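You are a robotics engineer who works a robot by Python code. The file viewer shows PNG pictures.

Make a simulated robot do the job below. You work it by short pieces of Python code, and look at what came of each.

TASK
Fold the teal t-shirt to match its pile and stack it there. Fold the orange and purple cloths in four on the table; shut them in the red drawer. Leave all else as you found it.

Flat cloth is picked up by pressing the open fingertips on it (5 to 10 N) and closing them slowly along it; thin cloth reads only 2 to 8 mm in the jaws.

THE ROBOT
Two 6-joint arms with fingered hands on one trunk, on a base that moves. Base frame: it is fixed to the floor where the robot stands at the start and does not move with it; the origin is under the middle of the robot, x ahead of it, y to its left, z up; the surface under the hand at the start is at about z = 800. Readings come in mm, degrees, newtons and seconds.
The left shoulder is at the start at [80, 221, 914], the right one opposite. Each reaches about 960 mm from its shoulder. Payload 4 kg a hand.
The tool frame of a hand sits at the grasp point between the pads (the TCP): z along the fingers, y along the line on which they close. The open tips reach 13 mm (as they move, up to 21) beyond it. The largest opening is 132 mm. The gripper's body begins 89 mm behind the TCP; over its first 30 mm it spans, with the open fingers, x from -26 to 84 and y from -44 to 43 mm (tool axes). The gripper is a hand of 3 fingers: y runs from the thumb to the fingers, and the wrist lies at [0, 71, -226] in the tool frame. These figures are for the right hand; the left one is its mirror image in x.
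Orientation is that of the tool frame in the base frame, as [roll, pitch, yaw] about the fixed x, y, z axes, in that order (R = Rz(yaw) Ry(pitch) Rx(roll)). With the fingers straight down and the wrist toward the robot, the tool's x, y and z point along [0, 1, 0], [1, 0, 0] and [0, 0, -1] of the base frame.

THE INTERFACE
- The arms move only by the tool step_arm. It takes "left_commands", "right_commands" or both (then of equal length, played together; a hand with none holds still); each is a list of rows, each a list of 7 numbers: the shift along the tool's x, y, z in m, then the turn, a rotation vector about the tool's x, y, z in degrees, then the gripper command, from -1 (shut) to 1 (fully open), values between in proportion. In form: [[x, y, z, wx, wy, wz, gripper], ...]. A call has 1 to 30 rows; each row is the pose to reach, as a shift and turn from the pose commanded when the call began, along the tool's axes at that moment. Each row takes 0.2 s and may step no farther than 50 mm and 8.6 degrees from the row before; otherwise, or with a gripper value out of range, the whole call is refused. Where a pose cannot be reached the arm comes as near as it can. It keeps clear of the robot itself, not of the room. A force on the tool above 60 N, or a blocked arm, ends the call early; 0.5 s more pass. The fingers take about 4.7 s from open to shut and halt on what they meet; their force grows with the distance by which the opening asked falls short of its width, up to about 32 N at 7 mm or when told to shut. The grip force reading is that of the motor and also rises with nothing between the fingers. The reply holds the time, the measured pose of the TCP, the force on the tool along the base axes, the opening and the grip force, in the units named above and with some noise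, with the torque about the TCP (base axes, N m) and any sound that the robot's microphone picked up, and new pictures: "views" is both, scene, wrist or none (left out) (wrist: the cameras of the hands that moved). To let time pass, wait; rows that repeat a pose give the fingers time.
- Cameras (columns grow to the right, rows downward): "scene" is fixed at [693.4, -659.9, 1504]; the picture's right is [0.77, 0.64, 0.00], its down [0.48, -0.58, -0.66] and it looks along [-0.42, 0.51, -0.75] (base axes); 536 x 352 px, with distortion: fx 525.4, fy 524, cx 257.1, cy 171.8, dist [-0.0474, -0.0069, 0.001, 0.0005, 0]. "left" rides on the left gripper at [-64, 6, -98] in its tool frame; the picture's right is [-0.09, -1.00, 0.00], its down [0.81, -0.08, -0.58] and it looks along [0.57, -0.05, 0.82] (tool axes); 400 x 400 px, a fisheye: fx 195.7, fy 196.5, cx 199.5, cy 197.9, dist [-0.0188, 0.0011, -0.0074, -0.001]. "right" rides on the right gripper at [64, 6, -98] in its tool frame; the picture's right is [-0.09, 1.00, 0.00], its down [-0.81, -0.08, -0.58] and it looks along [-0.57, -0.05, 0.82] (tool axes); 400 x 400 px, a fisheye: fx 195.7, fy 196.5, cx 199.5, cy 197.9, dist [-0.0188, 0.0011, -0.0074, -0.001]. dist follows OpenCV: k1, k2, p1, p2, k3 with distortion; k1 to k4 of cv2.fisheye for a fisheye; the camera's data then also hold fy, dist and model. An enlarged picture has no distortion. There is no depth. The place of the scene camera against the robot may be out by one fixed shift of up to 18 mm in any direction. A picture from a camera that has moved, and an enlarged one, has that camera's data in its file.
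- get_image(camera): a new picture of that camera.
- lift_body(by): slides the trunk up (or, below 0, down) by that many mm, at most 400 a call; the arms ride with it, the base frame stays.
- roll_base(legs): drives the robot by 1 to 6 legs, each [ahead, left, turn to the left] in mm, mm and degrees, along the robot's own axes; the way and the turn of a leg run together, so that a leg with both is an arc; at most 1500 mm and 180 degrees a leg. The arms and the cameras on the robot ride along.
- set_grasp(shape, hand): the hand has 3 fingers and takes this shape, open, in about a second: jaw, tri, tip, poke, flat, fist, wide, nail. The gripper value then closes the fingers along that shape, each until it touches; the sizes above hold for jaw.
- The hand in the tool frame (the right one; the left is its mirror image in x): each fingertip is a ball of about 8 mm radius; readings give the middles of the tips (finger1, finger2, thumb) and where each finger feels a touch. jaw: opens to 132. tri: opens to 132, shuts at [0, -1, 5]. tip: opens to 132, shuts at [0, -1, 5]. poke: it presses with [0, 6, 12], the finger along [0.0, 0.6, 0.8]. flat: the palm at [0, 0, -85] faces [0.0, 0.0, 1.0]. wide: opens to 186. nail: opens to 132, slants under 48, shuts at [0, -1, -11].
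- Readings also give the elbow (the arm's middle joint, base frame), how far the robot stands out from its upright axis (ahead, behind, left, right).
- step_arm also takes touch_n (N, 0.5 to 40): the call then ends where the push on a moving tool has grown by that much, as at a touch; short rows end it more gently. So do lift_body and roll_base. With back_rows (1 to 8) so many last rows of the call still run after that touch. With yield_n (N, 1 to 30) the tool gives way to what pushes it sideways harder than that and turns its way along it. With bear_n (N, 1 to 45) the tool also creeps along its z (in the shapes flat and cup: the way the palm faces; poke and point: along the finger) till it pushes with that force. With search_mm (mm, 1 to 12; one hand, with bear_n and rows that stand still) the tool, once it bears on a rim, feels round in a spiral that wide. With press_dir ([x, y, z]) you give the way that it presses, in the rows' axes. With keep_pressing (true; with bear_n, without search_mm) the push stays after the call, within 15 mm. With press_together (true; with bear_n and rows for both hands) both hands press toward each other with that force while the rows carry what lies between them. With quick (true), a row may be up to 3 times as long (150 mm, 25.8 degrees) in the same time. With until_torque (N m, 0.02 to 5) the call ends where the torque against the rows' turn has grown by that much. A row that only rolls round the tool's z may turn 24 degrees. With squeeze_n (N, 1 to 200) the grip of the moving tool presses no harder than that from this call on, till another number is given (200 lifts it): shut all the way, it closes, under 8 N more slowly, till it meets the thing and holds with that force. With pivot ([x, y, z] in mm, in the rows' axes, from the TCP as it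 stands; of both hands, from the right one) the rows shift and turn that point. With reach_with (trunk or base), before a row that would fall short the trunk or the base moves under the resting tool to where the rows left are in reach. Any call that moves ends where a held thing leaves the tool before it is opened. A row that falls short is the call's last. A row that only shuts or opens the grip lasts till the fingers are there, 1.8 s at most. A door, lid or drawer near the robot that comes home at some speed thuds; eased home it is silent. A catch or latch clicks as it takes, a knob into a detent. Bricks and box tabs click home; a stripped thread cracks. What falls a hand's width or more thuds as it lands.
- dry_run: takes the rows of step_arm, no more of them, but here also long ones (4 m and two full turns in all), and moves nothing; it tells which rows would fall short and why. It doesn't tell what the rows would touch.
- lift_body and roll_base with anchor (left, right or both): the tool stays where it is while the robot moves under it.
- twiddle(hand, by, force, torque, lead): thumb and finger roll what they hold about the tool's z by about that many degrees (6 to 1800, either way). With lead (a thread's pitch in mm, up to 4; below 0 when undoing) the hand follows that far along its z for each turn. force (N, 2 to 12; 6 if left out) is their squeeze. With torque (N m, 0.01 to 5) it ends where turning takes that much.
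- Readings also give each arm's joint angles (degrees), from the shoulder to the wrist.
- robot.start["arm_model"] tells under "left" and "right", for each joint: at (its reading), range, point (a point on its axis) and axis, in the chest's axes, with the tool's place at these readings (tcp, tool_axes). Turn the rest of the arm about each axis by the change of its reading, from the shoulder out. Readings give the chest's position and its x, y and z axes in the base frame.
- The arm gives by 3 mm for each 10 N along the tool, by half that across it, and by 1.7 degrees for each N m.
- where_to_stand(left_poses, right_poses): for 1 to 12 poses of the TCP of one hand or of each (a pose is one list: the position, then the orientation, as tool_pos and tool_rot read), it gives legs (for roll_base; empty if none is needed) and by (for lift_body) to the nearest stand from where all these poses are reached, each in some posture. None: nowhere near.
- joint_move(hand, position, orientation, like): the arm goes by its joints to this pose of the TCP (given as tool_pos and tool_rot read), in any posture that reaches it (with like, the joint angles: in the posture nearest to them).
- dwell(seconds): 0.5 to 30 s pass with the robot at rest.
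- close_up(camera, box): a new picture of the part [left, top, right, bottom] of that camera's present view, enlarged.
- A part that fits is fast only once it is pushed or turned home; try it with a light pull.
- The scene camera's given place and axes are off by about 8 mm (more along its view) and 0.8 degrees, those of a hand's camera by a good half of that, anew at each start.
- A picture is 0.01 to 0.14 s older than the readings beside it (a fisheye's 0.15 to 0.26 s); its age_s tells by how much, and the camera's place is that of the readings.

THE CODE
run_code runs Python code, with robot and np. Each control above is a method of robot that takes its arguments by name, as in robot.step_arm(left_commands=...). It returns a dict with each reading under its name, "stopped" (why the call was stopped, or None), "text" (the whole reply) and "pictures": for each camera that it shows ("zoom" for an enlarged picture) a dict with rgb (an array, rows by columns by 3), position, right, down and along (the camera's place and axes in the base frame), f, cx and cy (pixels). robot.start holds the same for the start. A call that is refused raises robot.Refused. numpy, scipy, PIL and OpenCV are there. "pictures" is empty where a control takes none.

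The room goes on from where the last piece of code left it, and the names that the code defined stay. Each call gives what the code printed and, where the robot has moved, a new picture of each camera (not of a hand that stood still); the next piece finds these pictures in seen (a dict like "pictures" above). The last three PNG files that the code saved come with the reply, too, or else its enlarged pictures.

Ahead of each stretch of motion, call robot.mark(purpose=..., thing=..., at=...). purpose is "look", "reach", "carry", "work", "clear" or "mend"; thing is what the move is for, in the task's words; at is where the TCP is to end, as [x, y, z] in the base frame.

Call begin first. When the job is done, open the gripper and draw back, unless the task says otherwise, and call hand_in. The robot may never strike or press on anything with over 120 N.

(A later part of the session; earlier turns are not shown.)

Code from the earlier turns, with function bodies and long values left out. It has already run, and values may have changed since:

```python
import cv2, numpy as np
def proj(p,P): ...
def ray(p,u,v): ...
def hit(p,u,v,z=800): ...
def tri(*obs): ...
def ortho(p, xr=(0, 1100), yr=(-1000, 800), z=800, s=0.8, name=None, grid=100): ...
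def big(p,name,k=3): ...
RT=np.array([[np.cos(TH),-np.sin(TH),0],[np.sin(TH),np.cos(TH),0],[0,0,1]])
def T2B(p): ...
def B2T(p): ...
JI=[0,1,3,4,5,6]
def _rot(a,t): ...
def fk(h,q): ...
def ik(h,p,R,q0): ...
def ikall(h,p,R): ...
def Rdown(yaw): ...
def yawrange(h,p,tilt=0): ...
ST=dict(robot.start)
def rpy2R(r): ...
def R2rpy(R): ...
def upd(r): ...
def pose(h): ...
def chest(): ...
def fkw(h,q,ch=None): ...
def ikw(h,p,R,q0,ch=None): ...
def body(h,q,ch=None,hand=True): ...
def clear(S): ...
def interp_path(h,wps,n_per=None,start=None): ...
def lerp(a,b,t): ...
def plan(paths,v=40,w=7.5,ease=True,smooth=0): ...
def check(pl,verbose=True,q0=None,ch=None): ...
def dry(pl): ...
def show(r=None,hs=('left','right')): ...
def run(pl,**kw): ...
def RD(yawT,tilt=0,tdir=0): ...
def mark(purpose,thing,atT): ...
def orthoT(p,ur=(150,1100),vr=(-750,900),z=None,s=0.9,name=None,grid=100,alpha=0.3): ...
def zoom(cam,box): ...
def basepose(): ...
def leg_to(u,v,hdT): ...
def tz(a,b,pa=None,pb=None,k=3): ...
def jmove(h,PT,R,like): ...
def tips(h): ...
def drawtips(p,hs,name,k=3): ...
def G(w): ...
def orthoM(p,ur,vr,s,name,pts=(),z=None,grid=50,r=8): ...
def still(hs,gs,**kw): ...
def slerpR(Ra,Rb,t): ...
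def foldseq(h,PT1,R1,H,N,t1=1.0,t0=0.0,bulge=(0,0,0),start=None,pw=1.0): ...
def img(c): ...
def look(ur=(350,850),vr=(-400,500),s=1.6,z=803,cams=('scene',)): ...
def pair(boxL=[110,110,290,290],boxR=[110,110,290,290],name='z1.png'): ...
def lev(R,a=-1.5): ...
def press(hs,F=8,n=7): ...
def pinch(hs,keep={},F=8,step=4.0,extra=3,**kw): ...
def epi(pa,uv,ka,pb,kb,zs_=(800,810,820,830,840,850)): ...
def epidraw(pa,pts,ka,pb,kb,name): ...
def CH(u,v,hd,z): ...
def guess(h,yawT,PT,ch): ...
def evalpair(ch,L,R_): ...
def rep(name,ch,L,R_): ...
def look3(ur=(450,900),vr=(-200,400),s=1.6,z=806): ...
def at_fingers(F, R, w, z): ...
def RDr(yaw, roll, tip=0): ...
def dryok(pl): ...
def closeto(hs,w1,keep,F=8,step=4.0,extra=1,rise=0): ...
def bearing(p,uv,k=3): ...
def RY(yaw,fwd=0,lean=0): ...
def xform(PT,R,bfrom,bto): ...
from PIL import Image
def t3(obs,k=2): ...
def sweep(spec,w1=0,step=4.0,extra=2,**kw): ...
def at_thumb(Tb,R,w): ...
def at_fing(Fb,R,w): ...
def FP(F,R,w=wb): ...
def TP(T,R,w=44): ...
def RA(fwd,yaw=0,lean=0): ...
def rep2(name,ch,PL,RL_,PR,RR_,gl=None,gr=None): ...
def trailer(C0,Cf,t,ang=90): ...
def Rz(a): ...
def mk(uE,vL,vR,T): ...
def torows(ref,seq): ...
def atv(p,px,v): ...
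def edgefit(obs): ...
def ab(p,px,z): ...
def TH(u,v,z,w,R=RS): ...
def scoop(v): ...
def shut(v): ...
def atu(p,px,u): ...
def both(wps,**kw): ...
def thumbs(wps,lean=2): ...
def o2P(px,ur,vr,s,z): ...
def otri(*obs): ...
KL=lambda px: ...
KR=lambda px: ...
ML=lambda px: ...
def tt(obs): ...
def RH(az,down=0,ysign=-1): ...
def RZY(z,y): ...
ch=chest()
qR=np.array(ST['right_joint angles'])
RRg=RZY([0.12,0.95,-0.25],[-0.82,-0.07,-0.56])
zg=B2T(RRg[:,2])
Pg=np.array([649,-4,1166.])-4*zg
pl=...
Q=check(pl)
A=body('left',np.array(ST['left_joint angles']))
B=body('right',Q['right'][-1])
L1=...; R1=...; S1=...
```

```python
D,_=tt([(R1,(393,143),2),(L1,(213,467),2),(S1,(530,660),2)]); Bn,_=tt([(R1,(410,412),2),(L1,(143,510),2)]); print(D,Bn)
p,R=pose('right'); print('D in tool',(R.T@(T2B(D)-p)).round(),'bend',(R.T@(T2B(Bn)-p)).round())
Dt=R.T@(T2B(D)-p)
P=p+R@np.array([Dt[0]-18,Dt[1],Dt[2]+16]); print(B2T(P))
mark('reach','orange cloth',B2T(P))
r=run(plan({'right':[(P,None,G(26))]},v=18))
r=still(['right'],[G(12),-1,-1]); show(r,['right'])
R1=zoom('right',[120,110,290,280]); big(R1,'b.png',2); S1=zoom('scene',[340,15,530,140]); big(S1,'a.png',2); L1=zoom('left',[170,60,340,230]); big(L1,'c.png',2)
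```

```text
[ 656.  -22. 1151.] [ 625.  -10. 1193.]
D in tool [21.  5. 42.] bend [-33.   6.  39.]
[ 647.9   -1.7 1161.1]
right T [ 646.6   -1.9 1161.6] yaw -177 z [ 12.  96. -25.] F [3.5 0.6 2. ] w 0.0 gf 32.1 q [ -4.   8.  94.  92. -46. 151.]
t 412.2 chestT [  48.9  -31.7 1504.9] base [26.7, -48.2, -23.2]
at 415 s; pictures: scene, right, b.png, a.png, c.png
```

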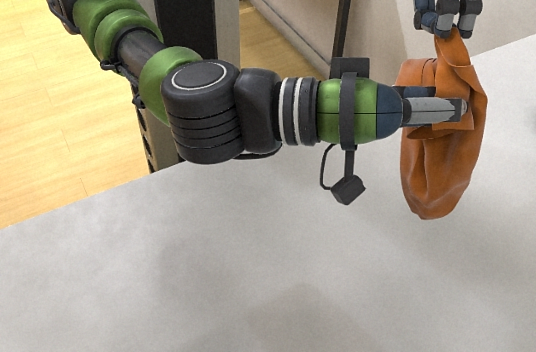

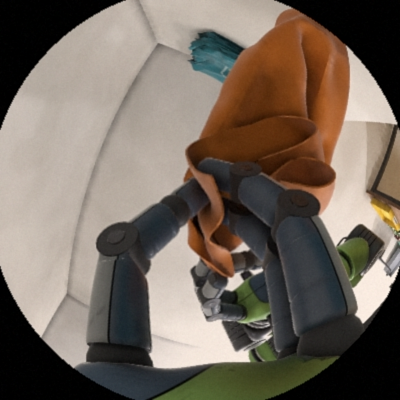

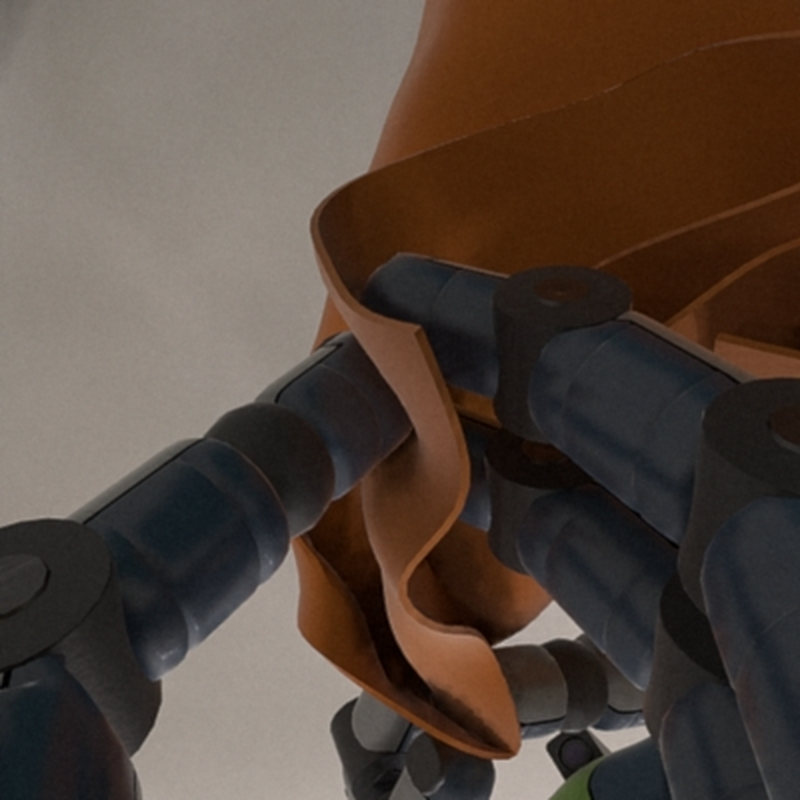

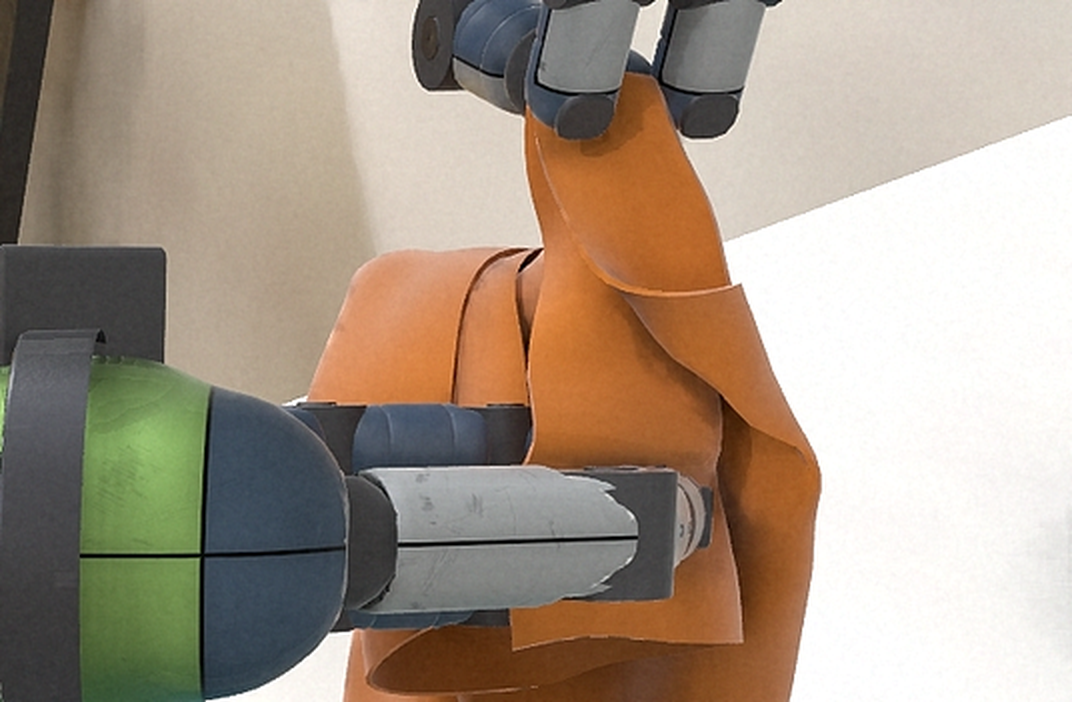

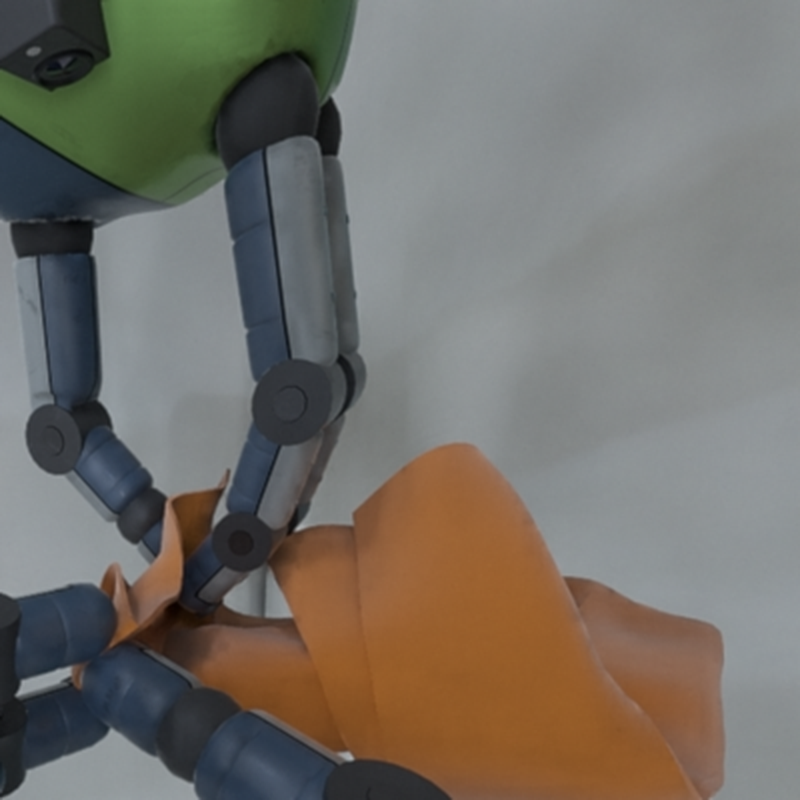

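```python
mark('clear','orange cloth',[560,190,1120])
r=still(['left'],[G(40)]*2)
pL,RL0=pose('left'); zL=B2T(RL0[:,2]); pL=B2T(pL)
RRh=RZY([0.45,0.62,-0.64],[-0.8,0,-0.6])
RLs=RZY([0.45,-0.85,-0.25],[-0.3,0,0.95])
pl=plan({'left':[(T2B(pL-45*zL+[0,15,0]),None,G(46)),(T2B([545,130,1200]),slerpR(RL0,RLs,0.5),None),(T2B([550,190,1080]),RLs,None)],
         'right':[(T2B([648,-15,1165]),None,None),(T2B([625,-45,1225]),slerpR(pose('right')[1],RRh,0.5),None),(T2B([590,-50,1290]),RRh,None)]},v=36,smooth=1)
check(pl); print(dryok(pl)); show(r)
```

```text
left rows 10 ikerr 2.7 jump 13 clear {'table': 261, 'wallL': 398, 'wallR': 644, 'wallB': 516} 
   qmin [ -17.   -7.  112.    4. -115.  -92.] qmax [ 28.   4. 143.  36. -95.  -1.] end [ 28.  -3. 112.  36. -95. -92.]
right rows 10 ikerr 57.4 jump 11 clear {'table': 272, 'wallL': 899, 'wallR': 347, 'wallB': 366} 
   qmin [ -4.   0.  94.  47. -49. 151.] qmax [ -2.   9. 133.  92. -46. 172.] end [ -4.   0. 133.  47. -49. 172.]
   arm-arm 33
right hand would fall short: row 5, 6, 7, 8, 9, 10 (row 5: joint 6 at its end (1 is at the shoulder); short by 6.0 mm and 1.0 degrees; another posture of the arm reaches the last pose; with reach_with the robot looks for a place from which the rows are in reach)
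left fingertips at the last pose, as now bent (base frame): [[562.0, -53.0, 1101.0], [585.0, -52.0, 1107.0], [589.0, -36.0, 1051.0]]
right fingertips at the last pose, as now bent (base frame): [[525.0, -284.0, 1279.0], [526.0, -263.0, 1291.0], [530.0, -277.0, 1290.0]]
False
left T [ 599.    19.6 1215.4] yaw -17 z [ 85. -34. -39.] F [-2.1  1.5  0. ] w 39.6 gf 0.2 q [ -18.    5.  135.    3. -113.   -1.]
right T [ 646.9   -1.9 1161.3] yaw -177 z [ 12.  96. -25.] F [4.8 0.3 1.5] w 0.0 gf 31.7 q [ -4.   8.  94.  92. -46. 151.]
t 416.8 chestT [  48.9  -31.7 1504.9] base [26.7, -48.2, -23.2]
at 418 s; pictures: scene, left
```

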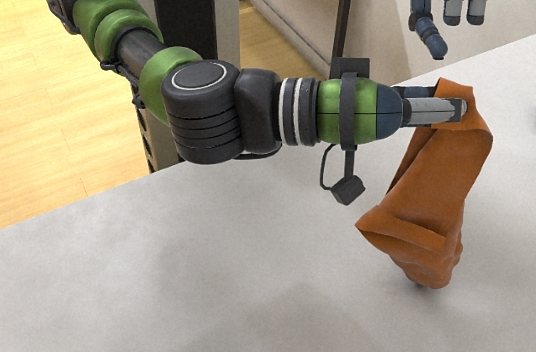

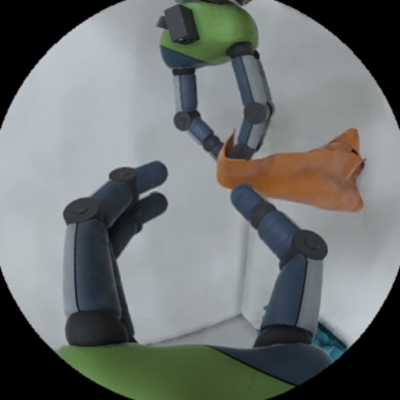

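```python
RRh=RD(-140,42,35)
RLs=RH(-80,15,-1); print(np.round(B2T(RLs[:,1]),2))
RLm1=RZY([0.75,-0.5,-0.45],[0.55,0.8,0.1]); RLm2=RZY([0.45,-0.7,-0.55],[-0.1,0.55,-0.8])
pl=plan({'left':[(T2B(pL-35*zL+[0,25,0]),slerpR(RL0,RLm1,0.25),G(46)),(T2B([570,130,1160]),RLm1,None),(T2B([560,190,1080]),RLm2,None),(T2B([560,170,1000]),RLs,None)],
         'right':[(T2B([648,-15,1165]),None,None),(T2B([630,-40,1215]),slerpR(pose('right')[1],RRh,0.45),None),(T2B([600,-50,1275]),RRh,None),(T2B([595,-50,1290]),RRh,None)]},v=36,w=8.2,smooth=1)
check(pl); print(dryok(pl))
```

```text
[-1.  -0.2  0. ]
left rows 32 ikerr 7.3 jump 8 clear {'table': 137, 'wallL': 369, 'wallR': 641, 'wallB': 457} 
   qmin [ -16.   -3.   84.    7. -115.    2.] qmax [ 31.   5. 139.  97. -68. 169.] end [ 29.  -0.  84.  80. -68. 169.]
right rows 32 ikerr 0.0 jump 4 clear {'table': 272, 'wallL': 869, 'wallR': 348, 'wallB': 366} 
   qmin [-15.   7.  94.  25. -68. 151.] qmax [ -2.  10. 138.  92. -46. 163.] end [-15.  10. 138.  25. -68. 163.]
   arm-arm 22
left hand would fall short: row 3, 4 (row 3: joint 5 at its end (1 is at the shoulder); short by 18.0 mm and 8.0 degrees; another posture of the arm reaches the last pose; with reach_with the robot looks for a place from which the rows are in reach)
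left fingertips at the last pose, as now bent (base frame): [[555.0, -58.0, 986.0], [553.0, -64.0, 1010.0], [610.0, -73.0, 998.0]]
right fingertips at the last pose, as now bent (base frame): [[533.0, -290.0, 1285.0], [528.0, -267.0, 1283.0], [534.0, -277.0, 1290.0]]
False
at 420 s; pictures: scene
```

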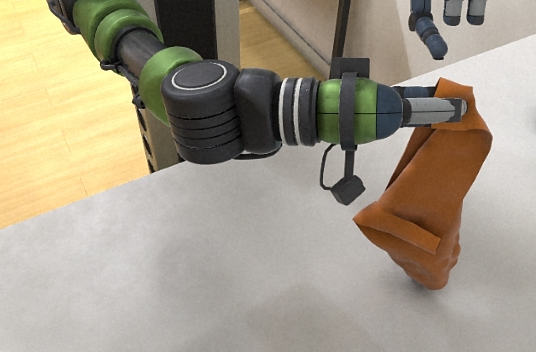

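```python
def merge(a,b):
    o={**a,**b}; n=max(len(x) for x in o.values())
    return {h:x+[x[-1]]*(n-len(x)) for h,x in o.items()}
RLm1=RZY([0.8,-0.52,-0.3],[0.55,0.8,0.1])
RLm0=RZY([0.88,-0.4,-0.27],[0.4,0.15,0.9])
a=plan({'left':[(T2B(pL-25*zL+[0,85,-10]),RLm0,G(46)),(T2B([570,170,1140]),RLm1,None),(T2B([560,190,1060]),RLm2,None),(T2B([560,170,1000]),RLs,None)]},v=36,w=8.4,smooth=1)
b=plan({'right':[(T2B([648,-25,1168]),None,None),(T2B([630,-45,1215]),slerpR(pose('right')[1],RRh,0.45),None),(T2B([595,-50,1290]),RRh,None)]},v=16,w=4,smooth=1)
pl=merge(a,b); check(pl)
if dryok(pl):
    mark('carry','orange cloth',[595,-50,1290]); r=run(pl); show(r)
    big(img('scene'),'s.png',2); big(img('right'),'r.png',2); big(img('left'),'l.png',2)
```

```text
left rows 33 ikerr 0.0 jump 9 clear {'table': 137, 'wallL': 369, 'wallR': 653, 'wallB': 457} 
   qmin [ -14.   -5.   84.    7. -111.   -4.] qmax [ 31.   3. 138.  97. -68. 169.] end [ 29.  -0.  84.  80. -68. 169.]
right rows 33 ikerr 0.0 jump 5 clear {'table': 272, 'wallL': 869, 'wallR': 346, 'wallB': 366} 
   qmin [-15.   7.  94.  25. -68. 151.] qmax [ -1.  10. 138.  92. -47. 165.] end [-15.  10. 138.  25. -68. 163.]
   arm-arm 31
left T [560.7 171.1 999.5] yaw -170 z [ 17. -95. -26.] F [-4.8  3.5  1.1] w 44.0 gf 0.1 q [ 29.  -0.  85.  80. -68. 168.]
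right T [ 595.5  -49.3 1289.8] yaw -138 z [ 55.  39. -74.] F [2.4 0.4 1.5] w 0.0 gf 31.8 q [-15.  10. 138.  25. -68. 164.]
t 428.1 chestT [  48.6  -30.8 1504.9] base [26.7, -48.2, -23.2]
at 428 s; pictures: scene, right, left, s.png, r.png, l.png
```

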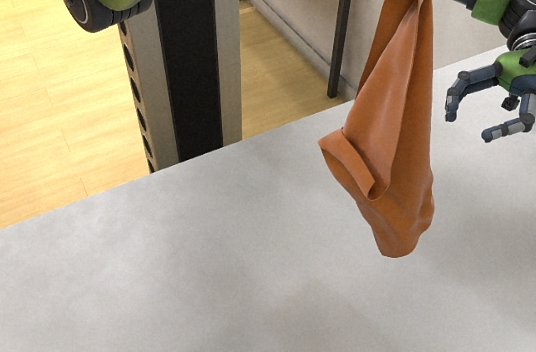

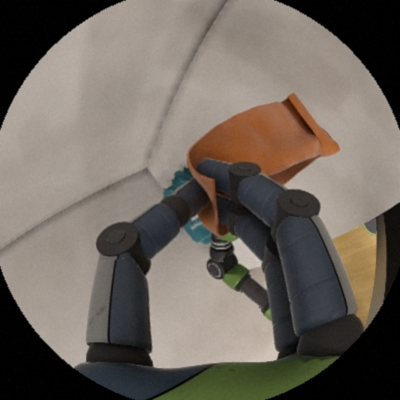

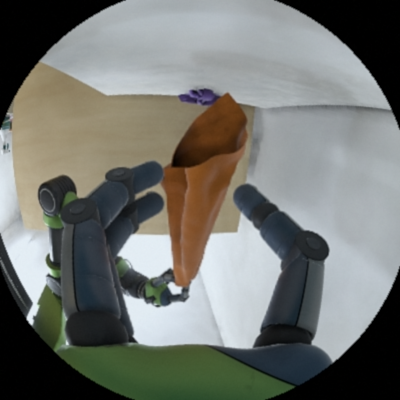

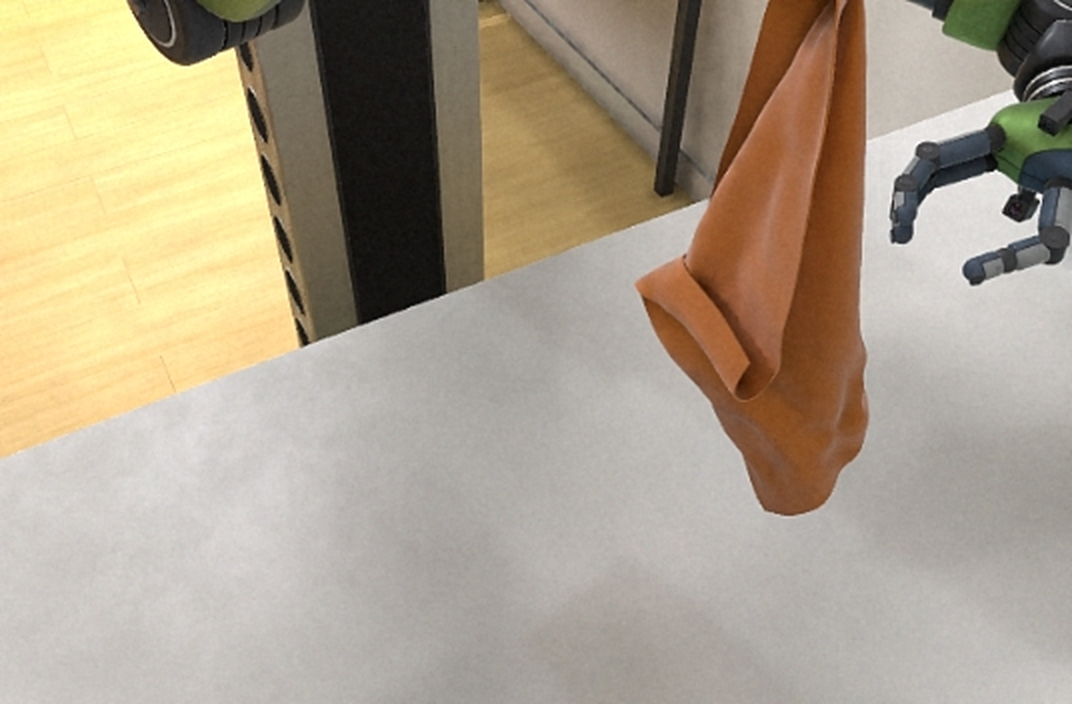

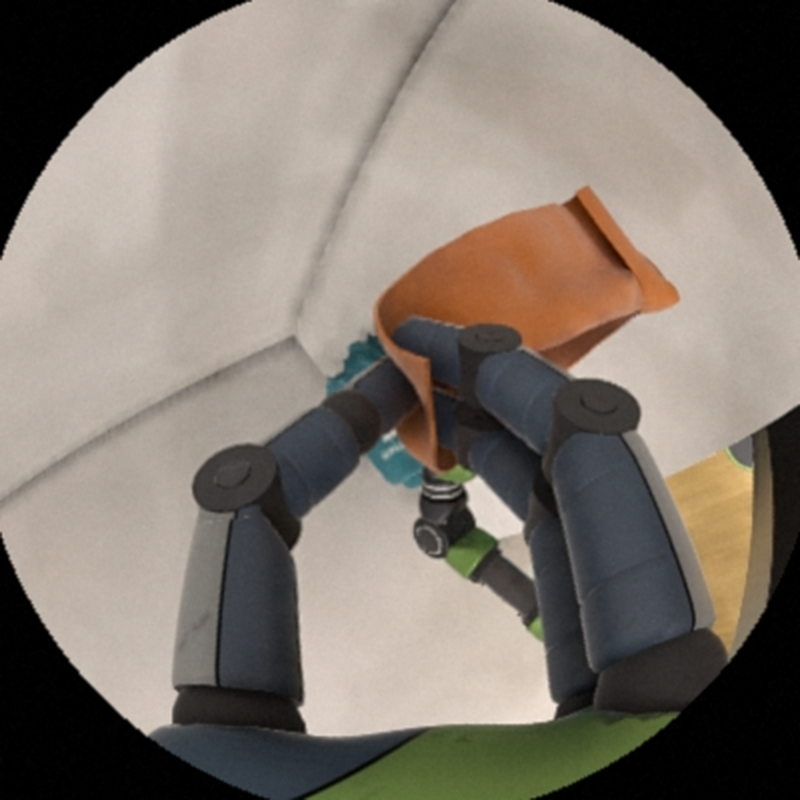

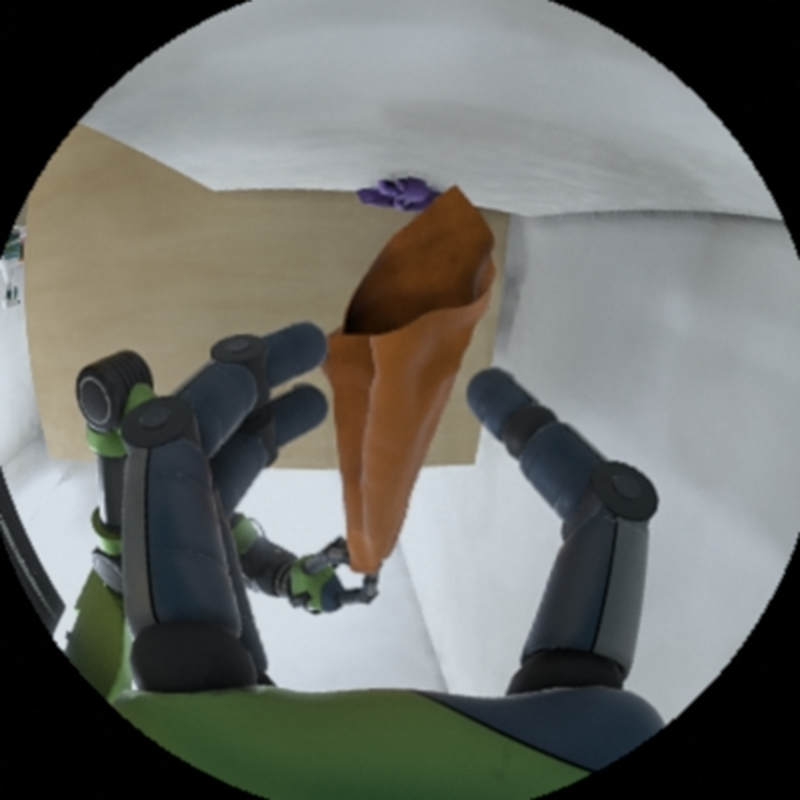

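```python
L1=zoom('left',[130,80,270,220]); big(L1,'a.png',3); S1=zoom('scene',[270,100,510,265]); big(S1,'b.png',3); R1=zoom('right',[210,70,360,220]); big(R1,'c.png',2)
```

```text
at 428 s; pictures: a.png, b.png, c.png
```

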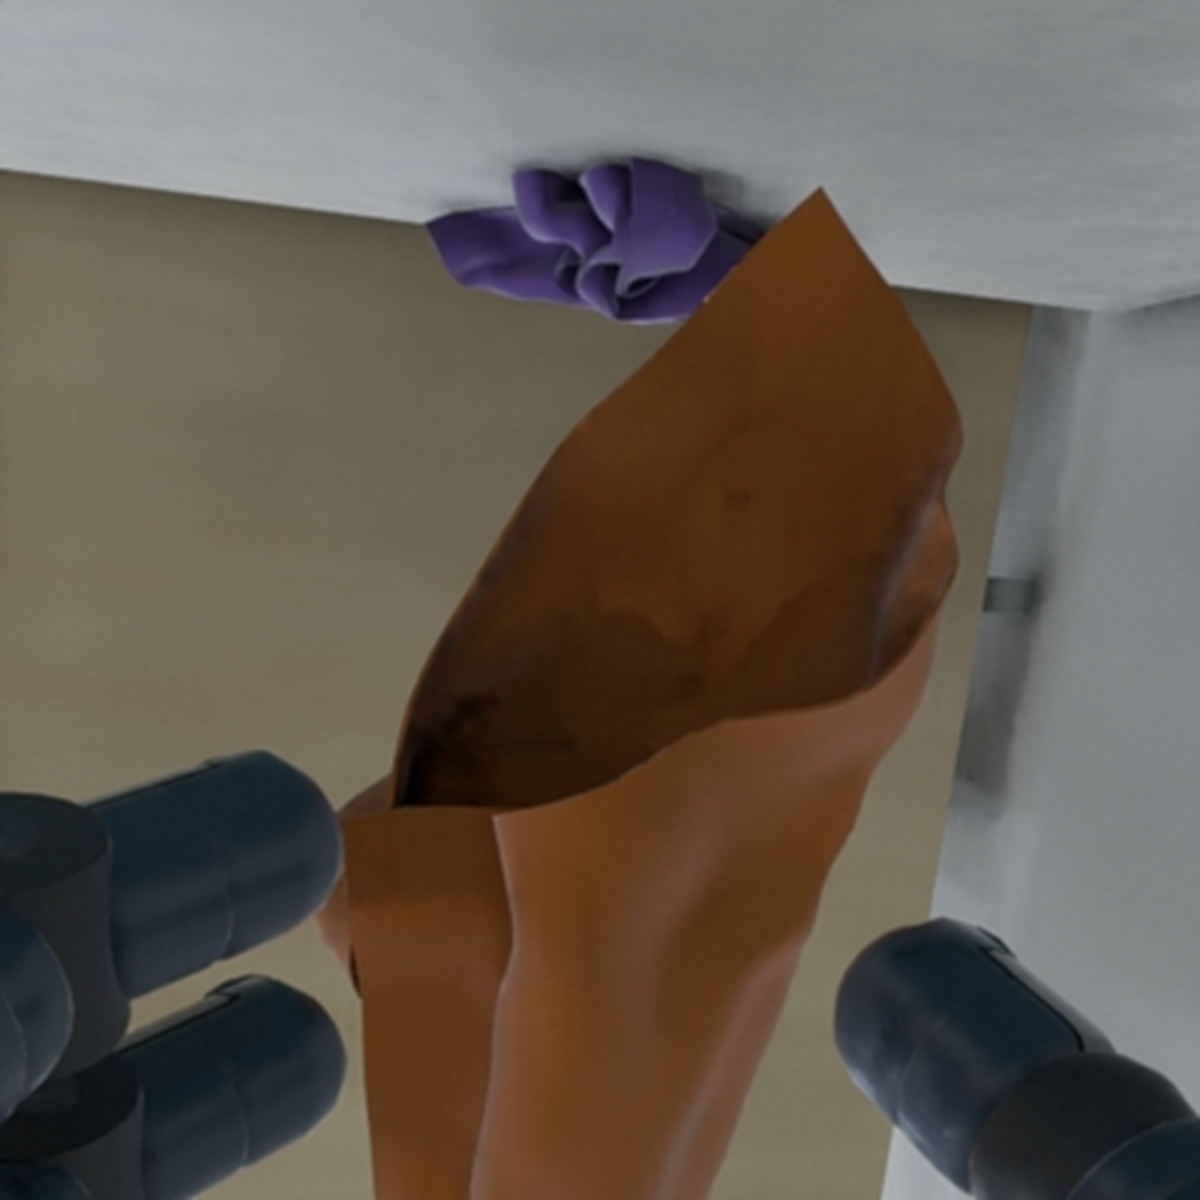

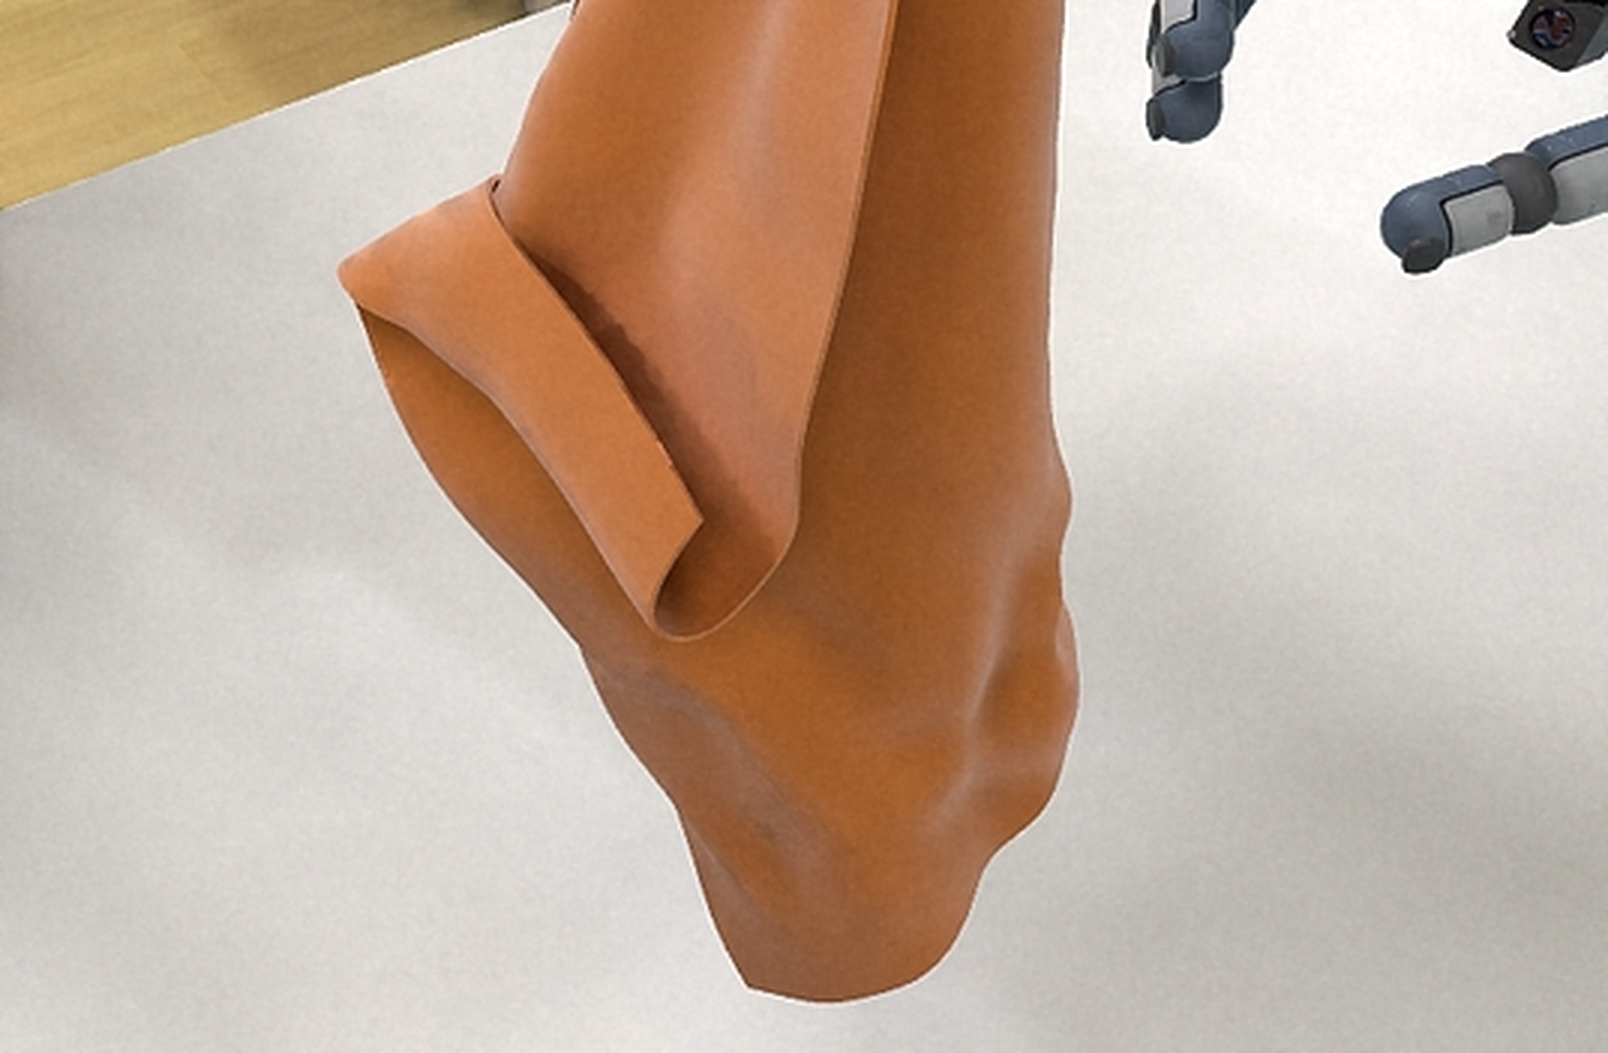

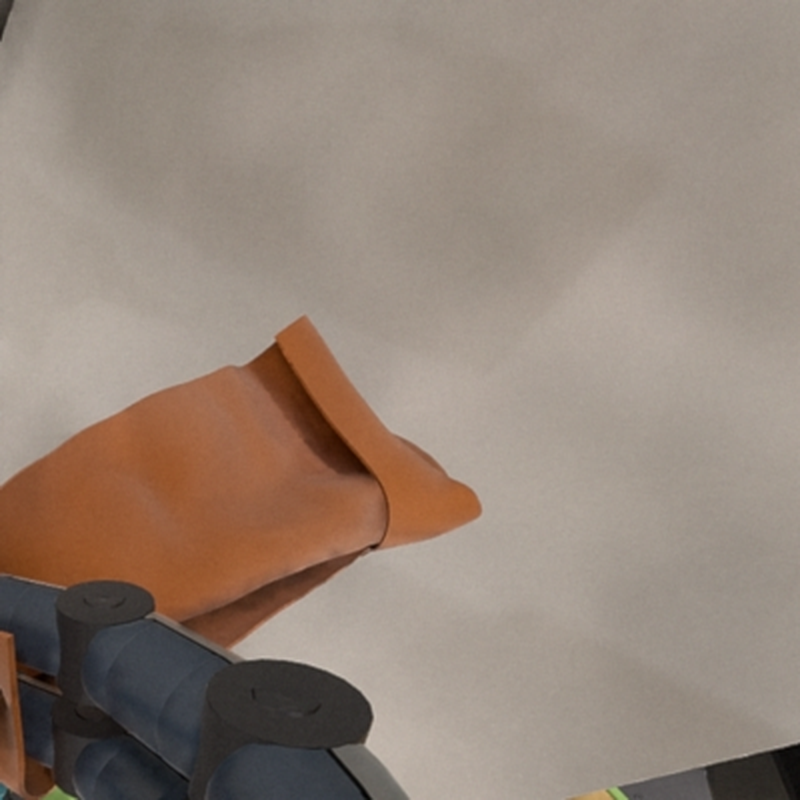

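```python
print('A',tt([(L1,(822,188),3),(S1,(748,988),3)]))
print('B',tt([(R1,(276,337),2),(S1,(702,520),3)]))
for v in (30,10,-10,-30,-50): 
    X=atv(L1,(497/3,816/3),v); print(X,np.linalg.norm(X-B2T(pose('right')[0])).round(), atv(L1,(720/3,722/3),v))
L1a=L1
```

```text
A (array([635., -12., 899.]), array([0.8, 0.8]))
B (array([ 640.,  -74., 1091.]), array([5.9, 5.9]))
[ 572.   30. 1016.] 286.0 [613.  30. 997.]
[ 575.   10. 1021.] 276.0 [ 619.   10. 1000.]
[ 578.  -10. 1025.] 268.0 [ 626.  -10. 1002.]
[ 581.  -30. 1029.] 262.0 [ 632.  -30. 1005.]
[ 584.  -50. 1033.] 257.0 [ 638.  -50. 1008.]
at 428 s; pictures: none, as the robot has not moved
```

```python
ch=chest(); qL=np.array(ST['left_joint angles'])
for az in (-70,-55,-40,-25):
  for dn in (-10,5,20):
    R=RH(az,dn,-1); P=np.array([577,5,1030.])-0*B2T(R[:,2]); q,e=ikw('left',T2B(P),R,qL,ch); q2,e2=ikw('left',T2B(P-85*B2T(R[:,2])),R,qL,ch); print(az,dn,round(e),q[JI].round(),round(e2),q2[JI].round())
```

```text
-70 -10 0 [ -0.  -7.  80. 128. -38. 146.] 0 [ 16.  -8.  78. 117. -52. 154.]
-70 5 0 [  0. -10.  93.  94. -30. 169.] 0 [ 16. -13.  97.  90. -46. 172.]
-70 20 29 [ -1. -11.  97.  81. -29. 172.] 33 [ 14. -15. 105.  80. -44. 172.]
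-55 -10 3 [ -9. -13.  85. 164. -26. 112.] 0 [  6. -19.  87. 142. -36. 131.]
-55 5 0 [ -9. -16.  98. 124.  -7. 142.] 0 [  7. -24. 105. 101. -23. 163.]
-55 20 34 [-10. -17. 101.  86.  -4. 172.] 36 [  5. -25. 112.  83. -19. 172.]
-40 -10 59 [-18. -18. 104. 101.  15. 172.] 31 [  0. -24.  92. 164. -29. 110.]
-40 5 13 [-22. -18. 103.  96.  21. 172.] 17 [-12. -30. 113.  95.  12. 172.]
-40 20 0 [-23. -18. 109. 125.  30. 135.] 0 [-16. -30. 122. 135.  25. 123.]
-25 -10 67 [-33. -17. 105.  97.  46. 172.] 85 [  1. -27.  97. 164. -25. 108.]
-25 5 18 [-35. -16. 103.  97.  50. 172.] 25 [-39. -29. 114.  97.  53. 172.]
-25 20 0 [-35. -16. 107. 110.  54. 153.] 0 [-39. -28. 121. 110.  58. 153.]
at 428 s; pictures: none, as the robot has not moved
```

```python
RLg=RH(-64,0,-1); zg=B2T(RLg[:,2]); Ps=np.array([577,5,1030.])-85*zg
pl=plan({'left':[(T2B(Ps),RLg,G(40))]},v=30,w=6); check(pl)
if dryok(pl):
    mark('reach','orange cloth',[577,5,1030]); r=run(pl); show(r,['left'])
    L1=zoom('left',[120,100,290,270]); big(L1,'a.png',3); big(img('scene'),'s.png',2)
```

```text
left rows 5 ikerr 0.0 jump 8 clear {'table': 136, 'wallL': 396, 'wallR': 770, 'wallB': 477} 
   qmin [ 14. -16.  86.  82. -65. 162.] qmax [ 28.  -2.  95. 104. -39. 169.] end [ 14. -16.  95. 104. -39. 162.]
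left T [ 539.2   80.5 1030.3] yaw -154 z [ 44. -90.   0.] F [-4.6  3.7  1.3] w 40.7 gf 0.0 q [ 14. -17.  95. 104. -39. 162.]
t 430.0 chestT [  48.2  -31.1 1504.9] base [26.7, -48.2, -23.2]
at 430 s; pictures: scene, left, a.png, s.png
```

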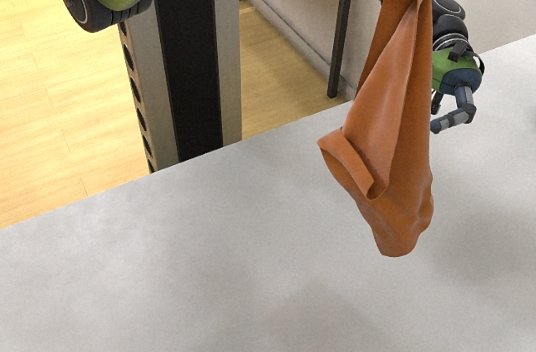

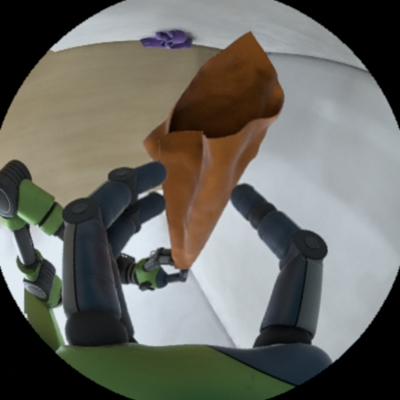

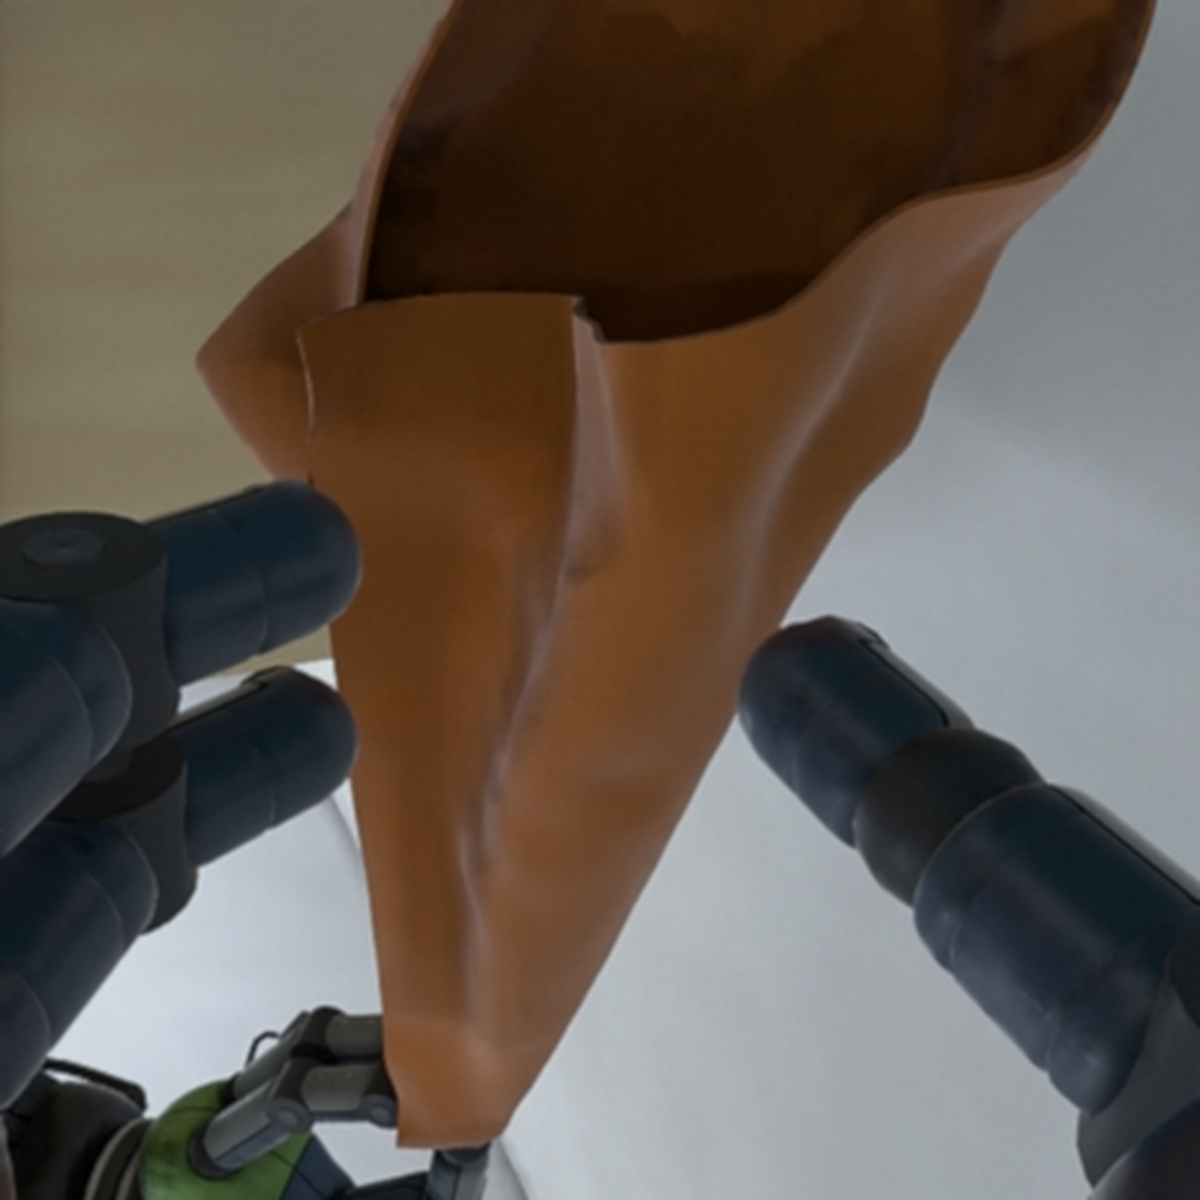

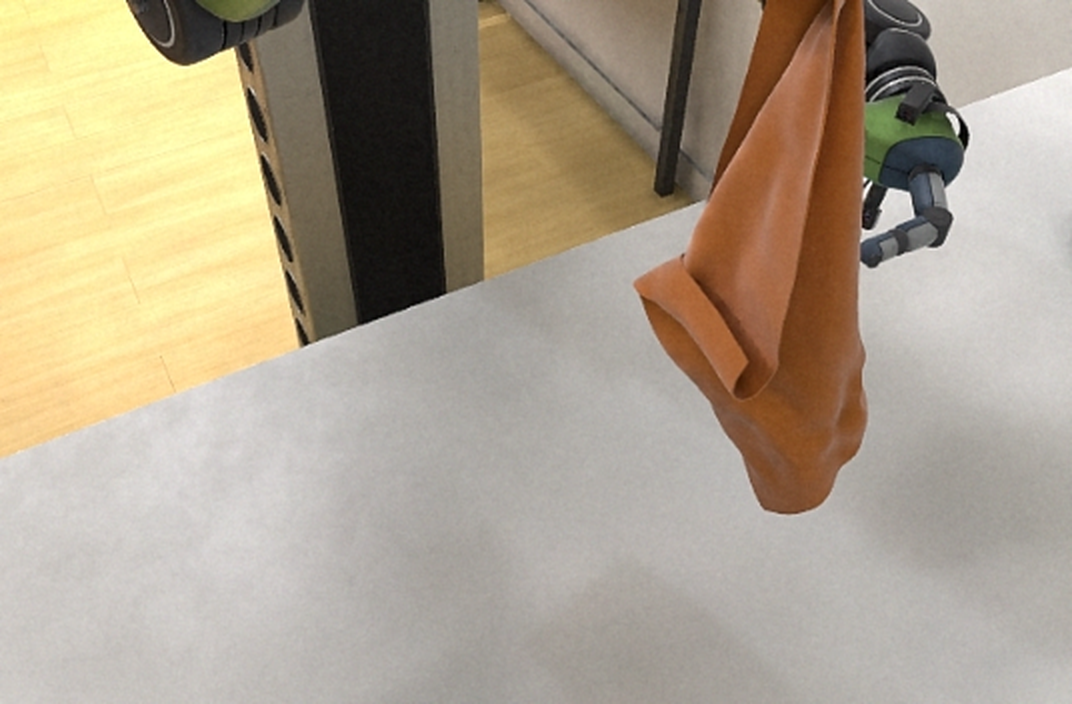

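```python
print('K',tt([(L1a,(497,816),3),(L1,(575,297),3)]))
print('C',tt([(L1a,(343,822),3),(L1,(298,330),3)]))
print('cuff',tt([(L1a,(320,920),3),(L1,(197,357),3),(S1,(338,268),3)]))
print('edge',tt([(L1a,(720,722),3),(L1,(905,203),3)]))
L2=zoom('left',[140,100,230,190]); 
im=L2['rgb'].astype(float); im=np.clip((im/255)**0.6*300,0,255).astype(np.uint8); Image.fromarray(im).resize((1200,1200),Image.LANCZOS).save('a.png')
```

```text
K (array([ 576.,    8., 1019.]), array([1.8, 1.8]))
C (array([ 546.,  -37., 1034.]), array([1.2, 1.2]))
cuff (array([ 539.,  -73., 1060.]), array([7.8, 8.6, 1.5]))
edge (array([611.,  36., 997.]), array([0.7, 0.7]))
at 430 s; pictures: a.png
```

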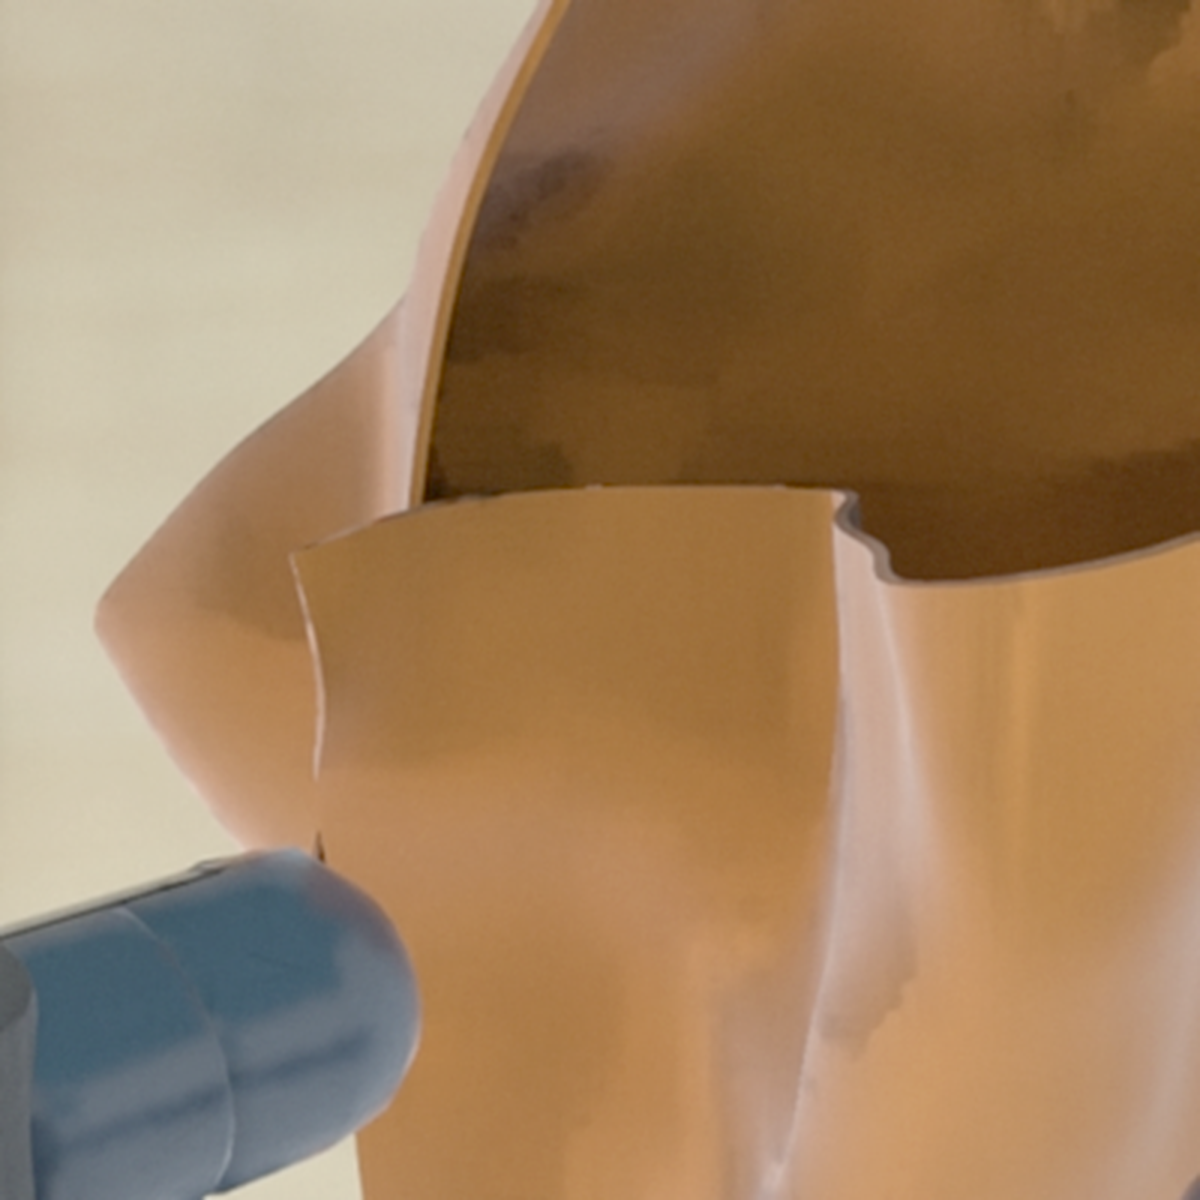

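```python
ch=chest(); qL=np.array(ST['left_joint angles']); qR=np.array(ST['right_joint angles'])
Bq=body('right',qR)
print(np.round([np.r_[B2T(b[:3]),b[3]] for b in Bq[::4]]))
for az in (0,15,30,45):
  for dn in (-15,0,15,30):
    R=RH(az,dn,-1); P=np.array([555,-25,1048.]); g=np.array([-40,-15,0,105,105,70,160.])
    q,e=ikw('left',T2B(P),R,g,ch); q2,e2=ikw('left',T2B(P-60*B2T(R[:,2])),R,g,ch)
    A=body('left',q2); d=(np.linalg.norm(A[:,None,:3]-Bq[None,:,:3],axis=2)-A[:,None,3]-Bq[None,:,3]).min()
    print(az,dn,round(e),q[JI].round(),round(e2),q2[JI].round(),int(d))
print([ (j['range']) for j in robot.start['arm_model']['left']['joints']] if 'joints' in robot.start['arm_model']['left'] else robot.start['arm_model']['left'])
```

```text
[[ 145. -246. 1433.   50.]
 [ 208. -230. 1200.   50.]
 [ 341. -196. 1264.   55.]
 [ 431. -172. 1412.   65.]
 [ 638.  -11. 1338.   14.]]
0 -15 78 [-55.  -5.  93.  87.  94. 172.] 83 [-64.  -8.  94.  86. 103. 172.] 22
0 0 35 [-54.  -5.  94.  94.  94. 172.] 36 [-63.  -9.  98.  93. 103. 172.] 15
0 15 0 [-54.  -4.  97. 101.  95. 168.] 0 [-62.  -9. 104. 101. 104. 168.] 10
0 30 0 [-51.  -2. 103. 111.  99. 151.] 0 [-58.  -6. 112. 109. 107. 148.] -9
15 -15 77 [-56.   3.  83.  84. 109. 172.] 82 [-64.   0.  83.  84. 115. 172.] 1
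15 0 40 [-56.   4.  85.  93. 110. 172.] 41 [-64.   0.  89.  92. 115. 172.] -14
15 15 2 [-55.   5.  87. 102. 111. 172.] 14 [-62.   0.  94. 101. 115. 171.] -18
15 30 0 [-52.   6.  94. 110. 114. 158.] 21 [-58.   1. 104. 108. 115. 155.] -42
30 -15 84 [-55.   8.  77.  83. 115. 172.] 99 [-61.   4.  79.  83. 115. 172.] 13
30 0 55 [-54.   8.  80.  93. 115. 172.] 73 [-61.   4.  84.  93. 115. 172.] -2
30 15 36 [-53.   9.  83. 103. 115. 172.] 61 [-59.   4.  90. 102. 115. 172.] -15
30 30 39 [-51.   9.  89. 112. 115. 166.] 65 [-56.   4.  98. 110. 115. 163.] -37
45 -15 110 [-52.   9.  74.  82. 115. 172.] 131 [-59.   8.  74.  83. 115. 172.] 30
45 0 93 [-52.  10.  78.  93. 115. 172.] 115 [-58.   8.  80.  93. 115. 172.] 16
45 15 83 [-50.  10.  82. 104. 115. 172.] 107 [-56.   8.  86. 103. 115. 172.] -10
45 30 81 [-48.  10.  86. 115. 115. 172.] 108 [-54.   8.  92. 113. 115. 172.] -22
{'at': [-0.02, 37.85, 0.0, 49.48, 0.02, -98.64, -0.09], 'range': [[-107.0, 107.0], [-66.0, 124.0], [0.0, 0.0], [2.0, 147.0], [-164.0, 164.0], [-115.0, 115.0], [-172.0, 172.0]], 'point': [[76.8, 221.5, 103.8], [77.1, 221.4, 0.2], [146.4, 221.3, -88.4], [338.0, 221.1, -271.8], [445.7, 221.1, -314.4], [678.1, 221.0, -324.5], [664.5, 220.9, -393.2]], 'axis': [[-0.0032, 0.0007, 1.0], [-0.0004, -1.0, 0.0007], [0.0, 0.0, 0.0], [-0.0004, -1.0, 0.0007], [-0.9991, 0.0004, 0.0435], [-0.0004, -1.0, 0.001], [0.193, 0.0009, 0.9812]], 'slides': [False, False, False, False, False, False, False], 'tcp': [725.1, 220.6, -556.2], 'tool_axes': [[0.002, 1.0, -0.0013], [0.8757, -0.0012, 0.4829], [0.4829, -0.0021, -0.8757]]}
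at 430 s; pictures: none, as the robot has not moved
```

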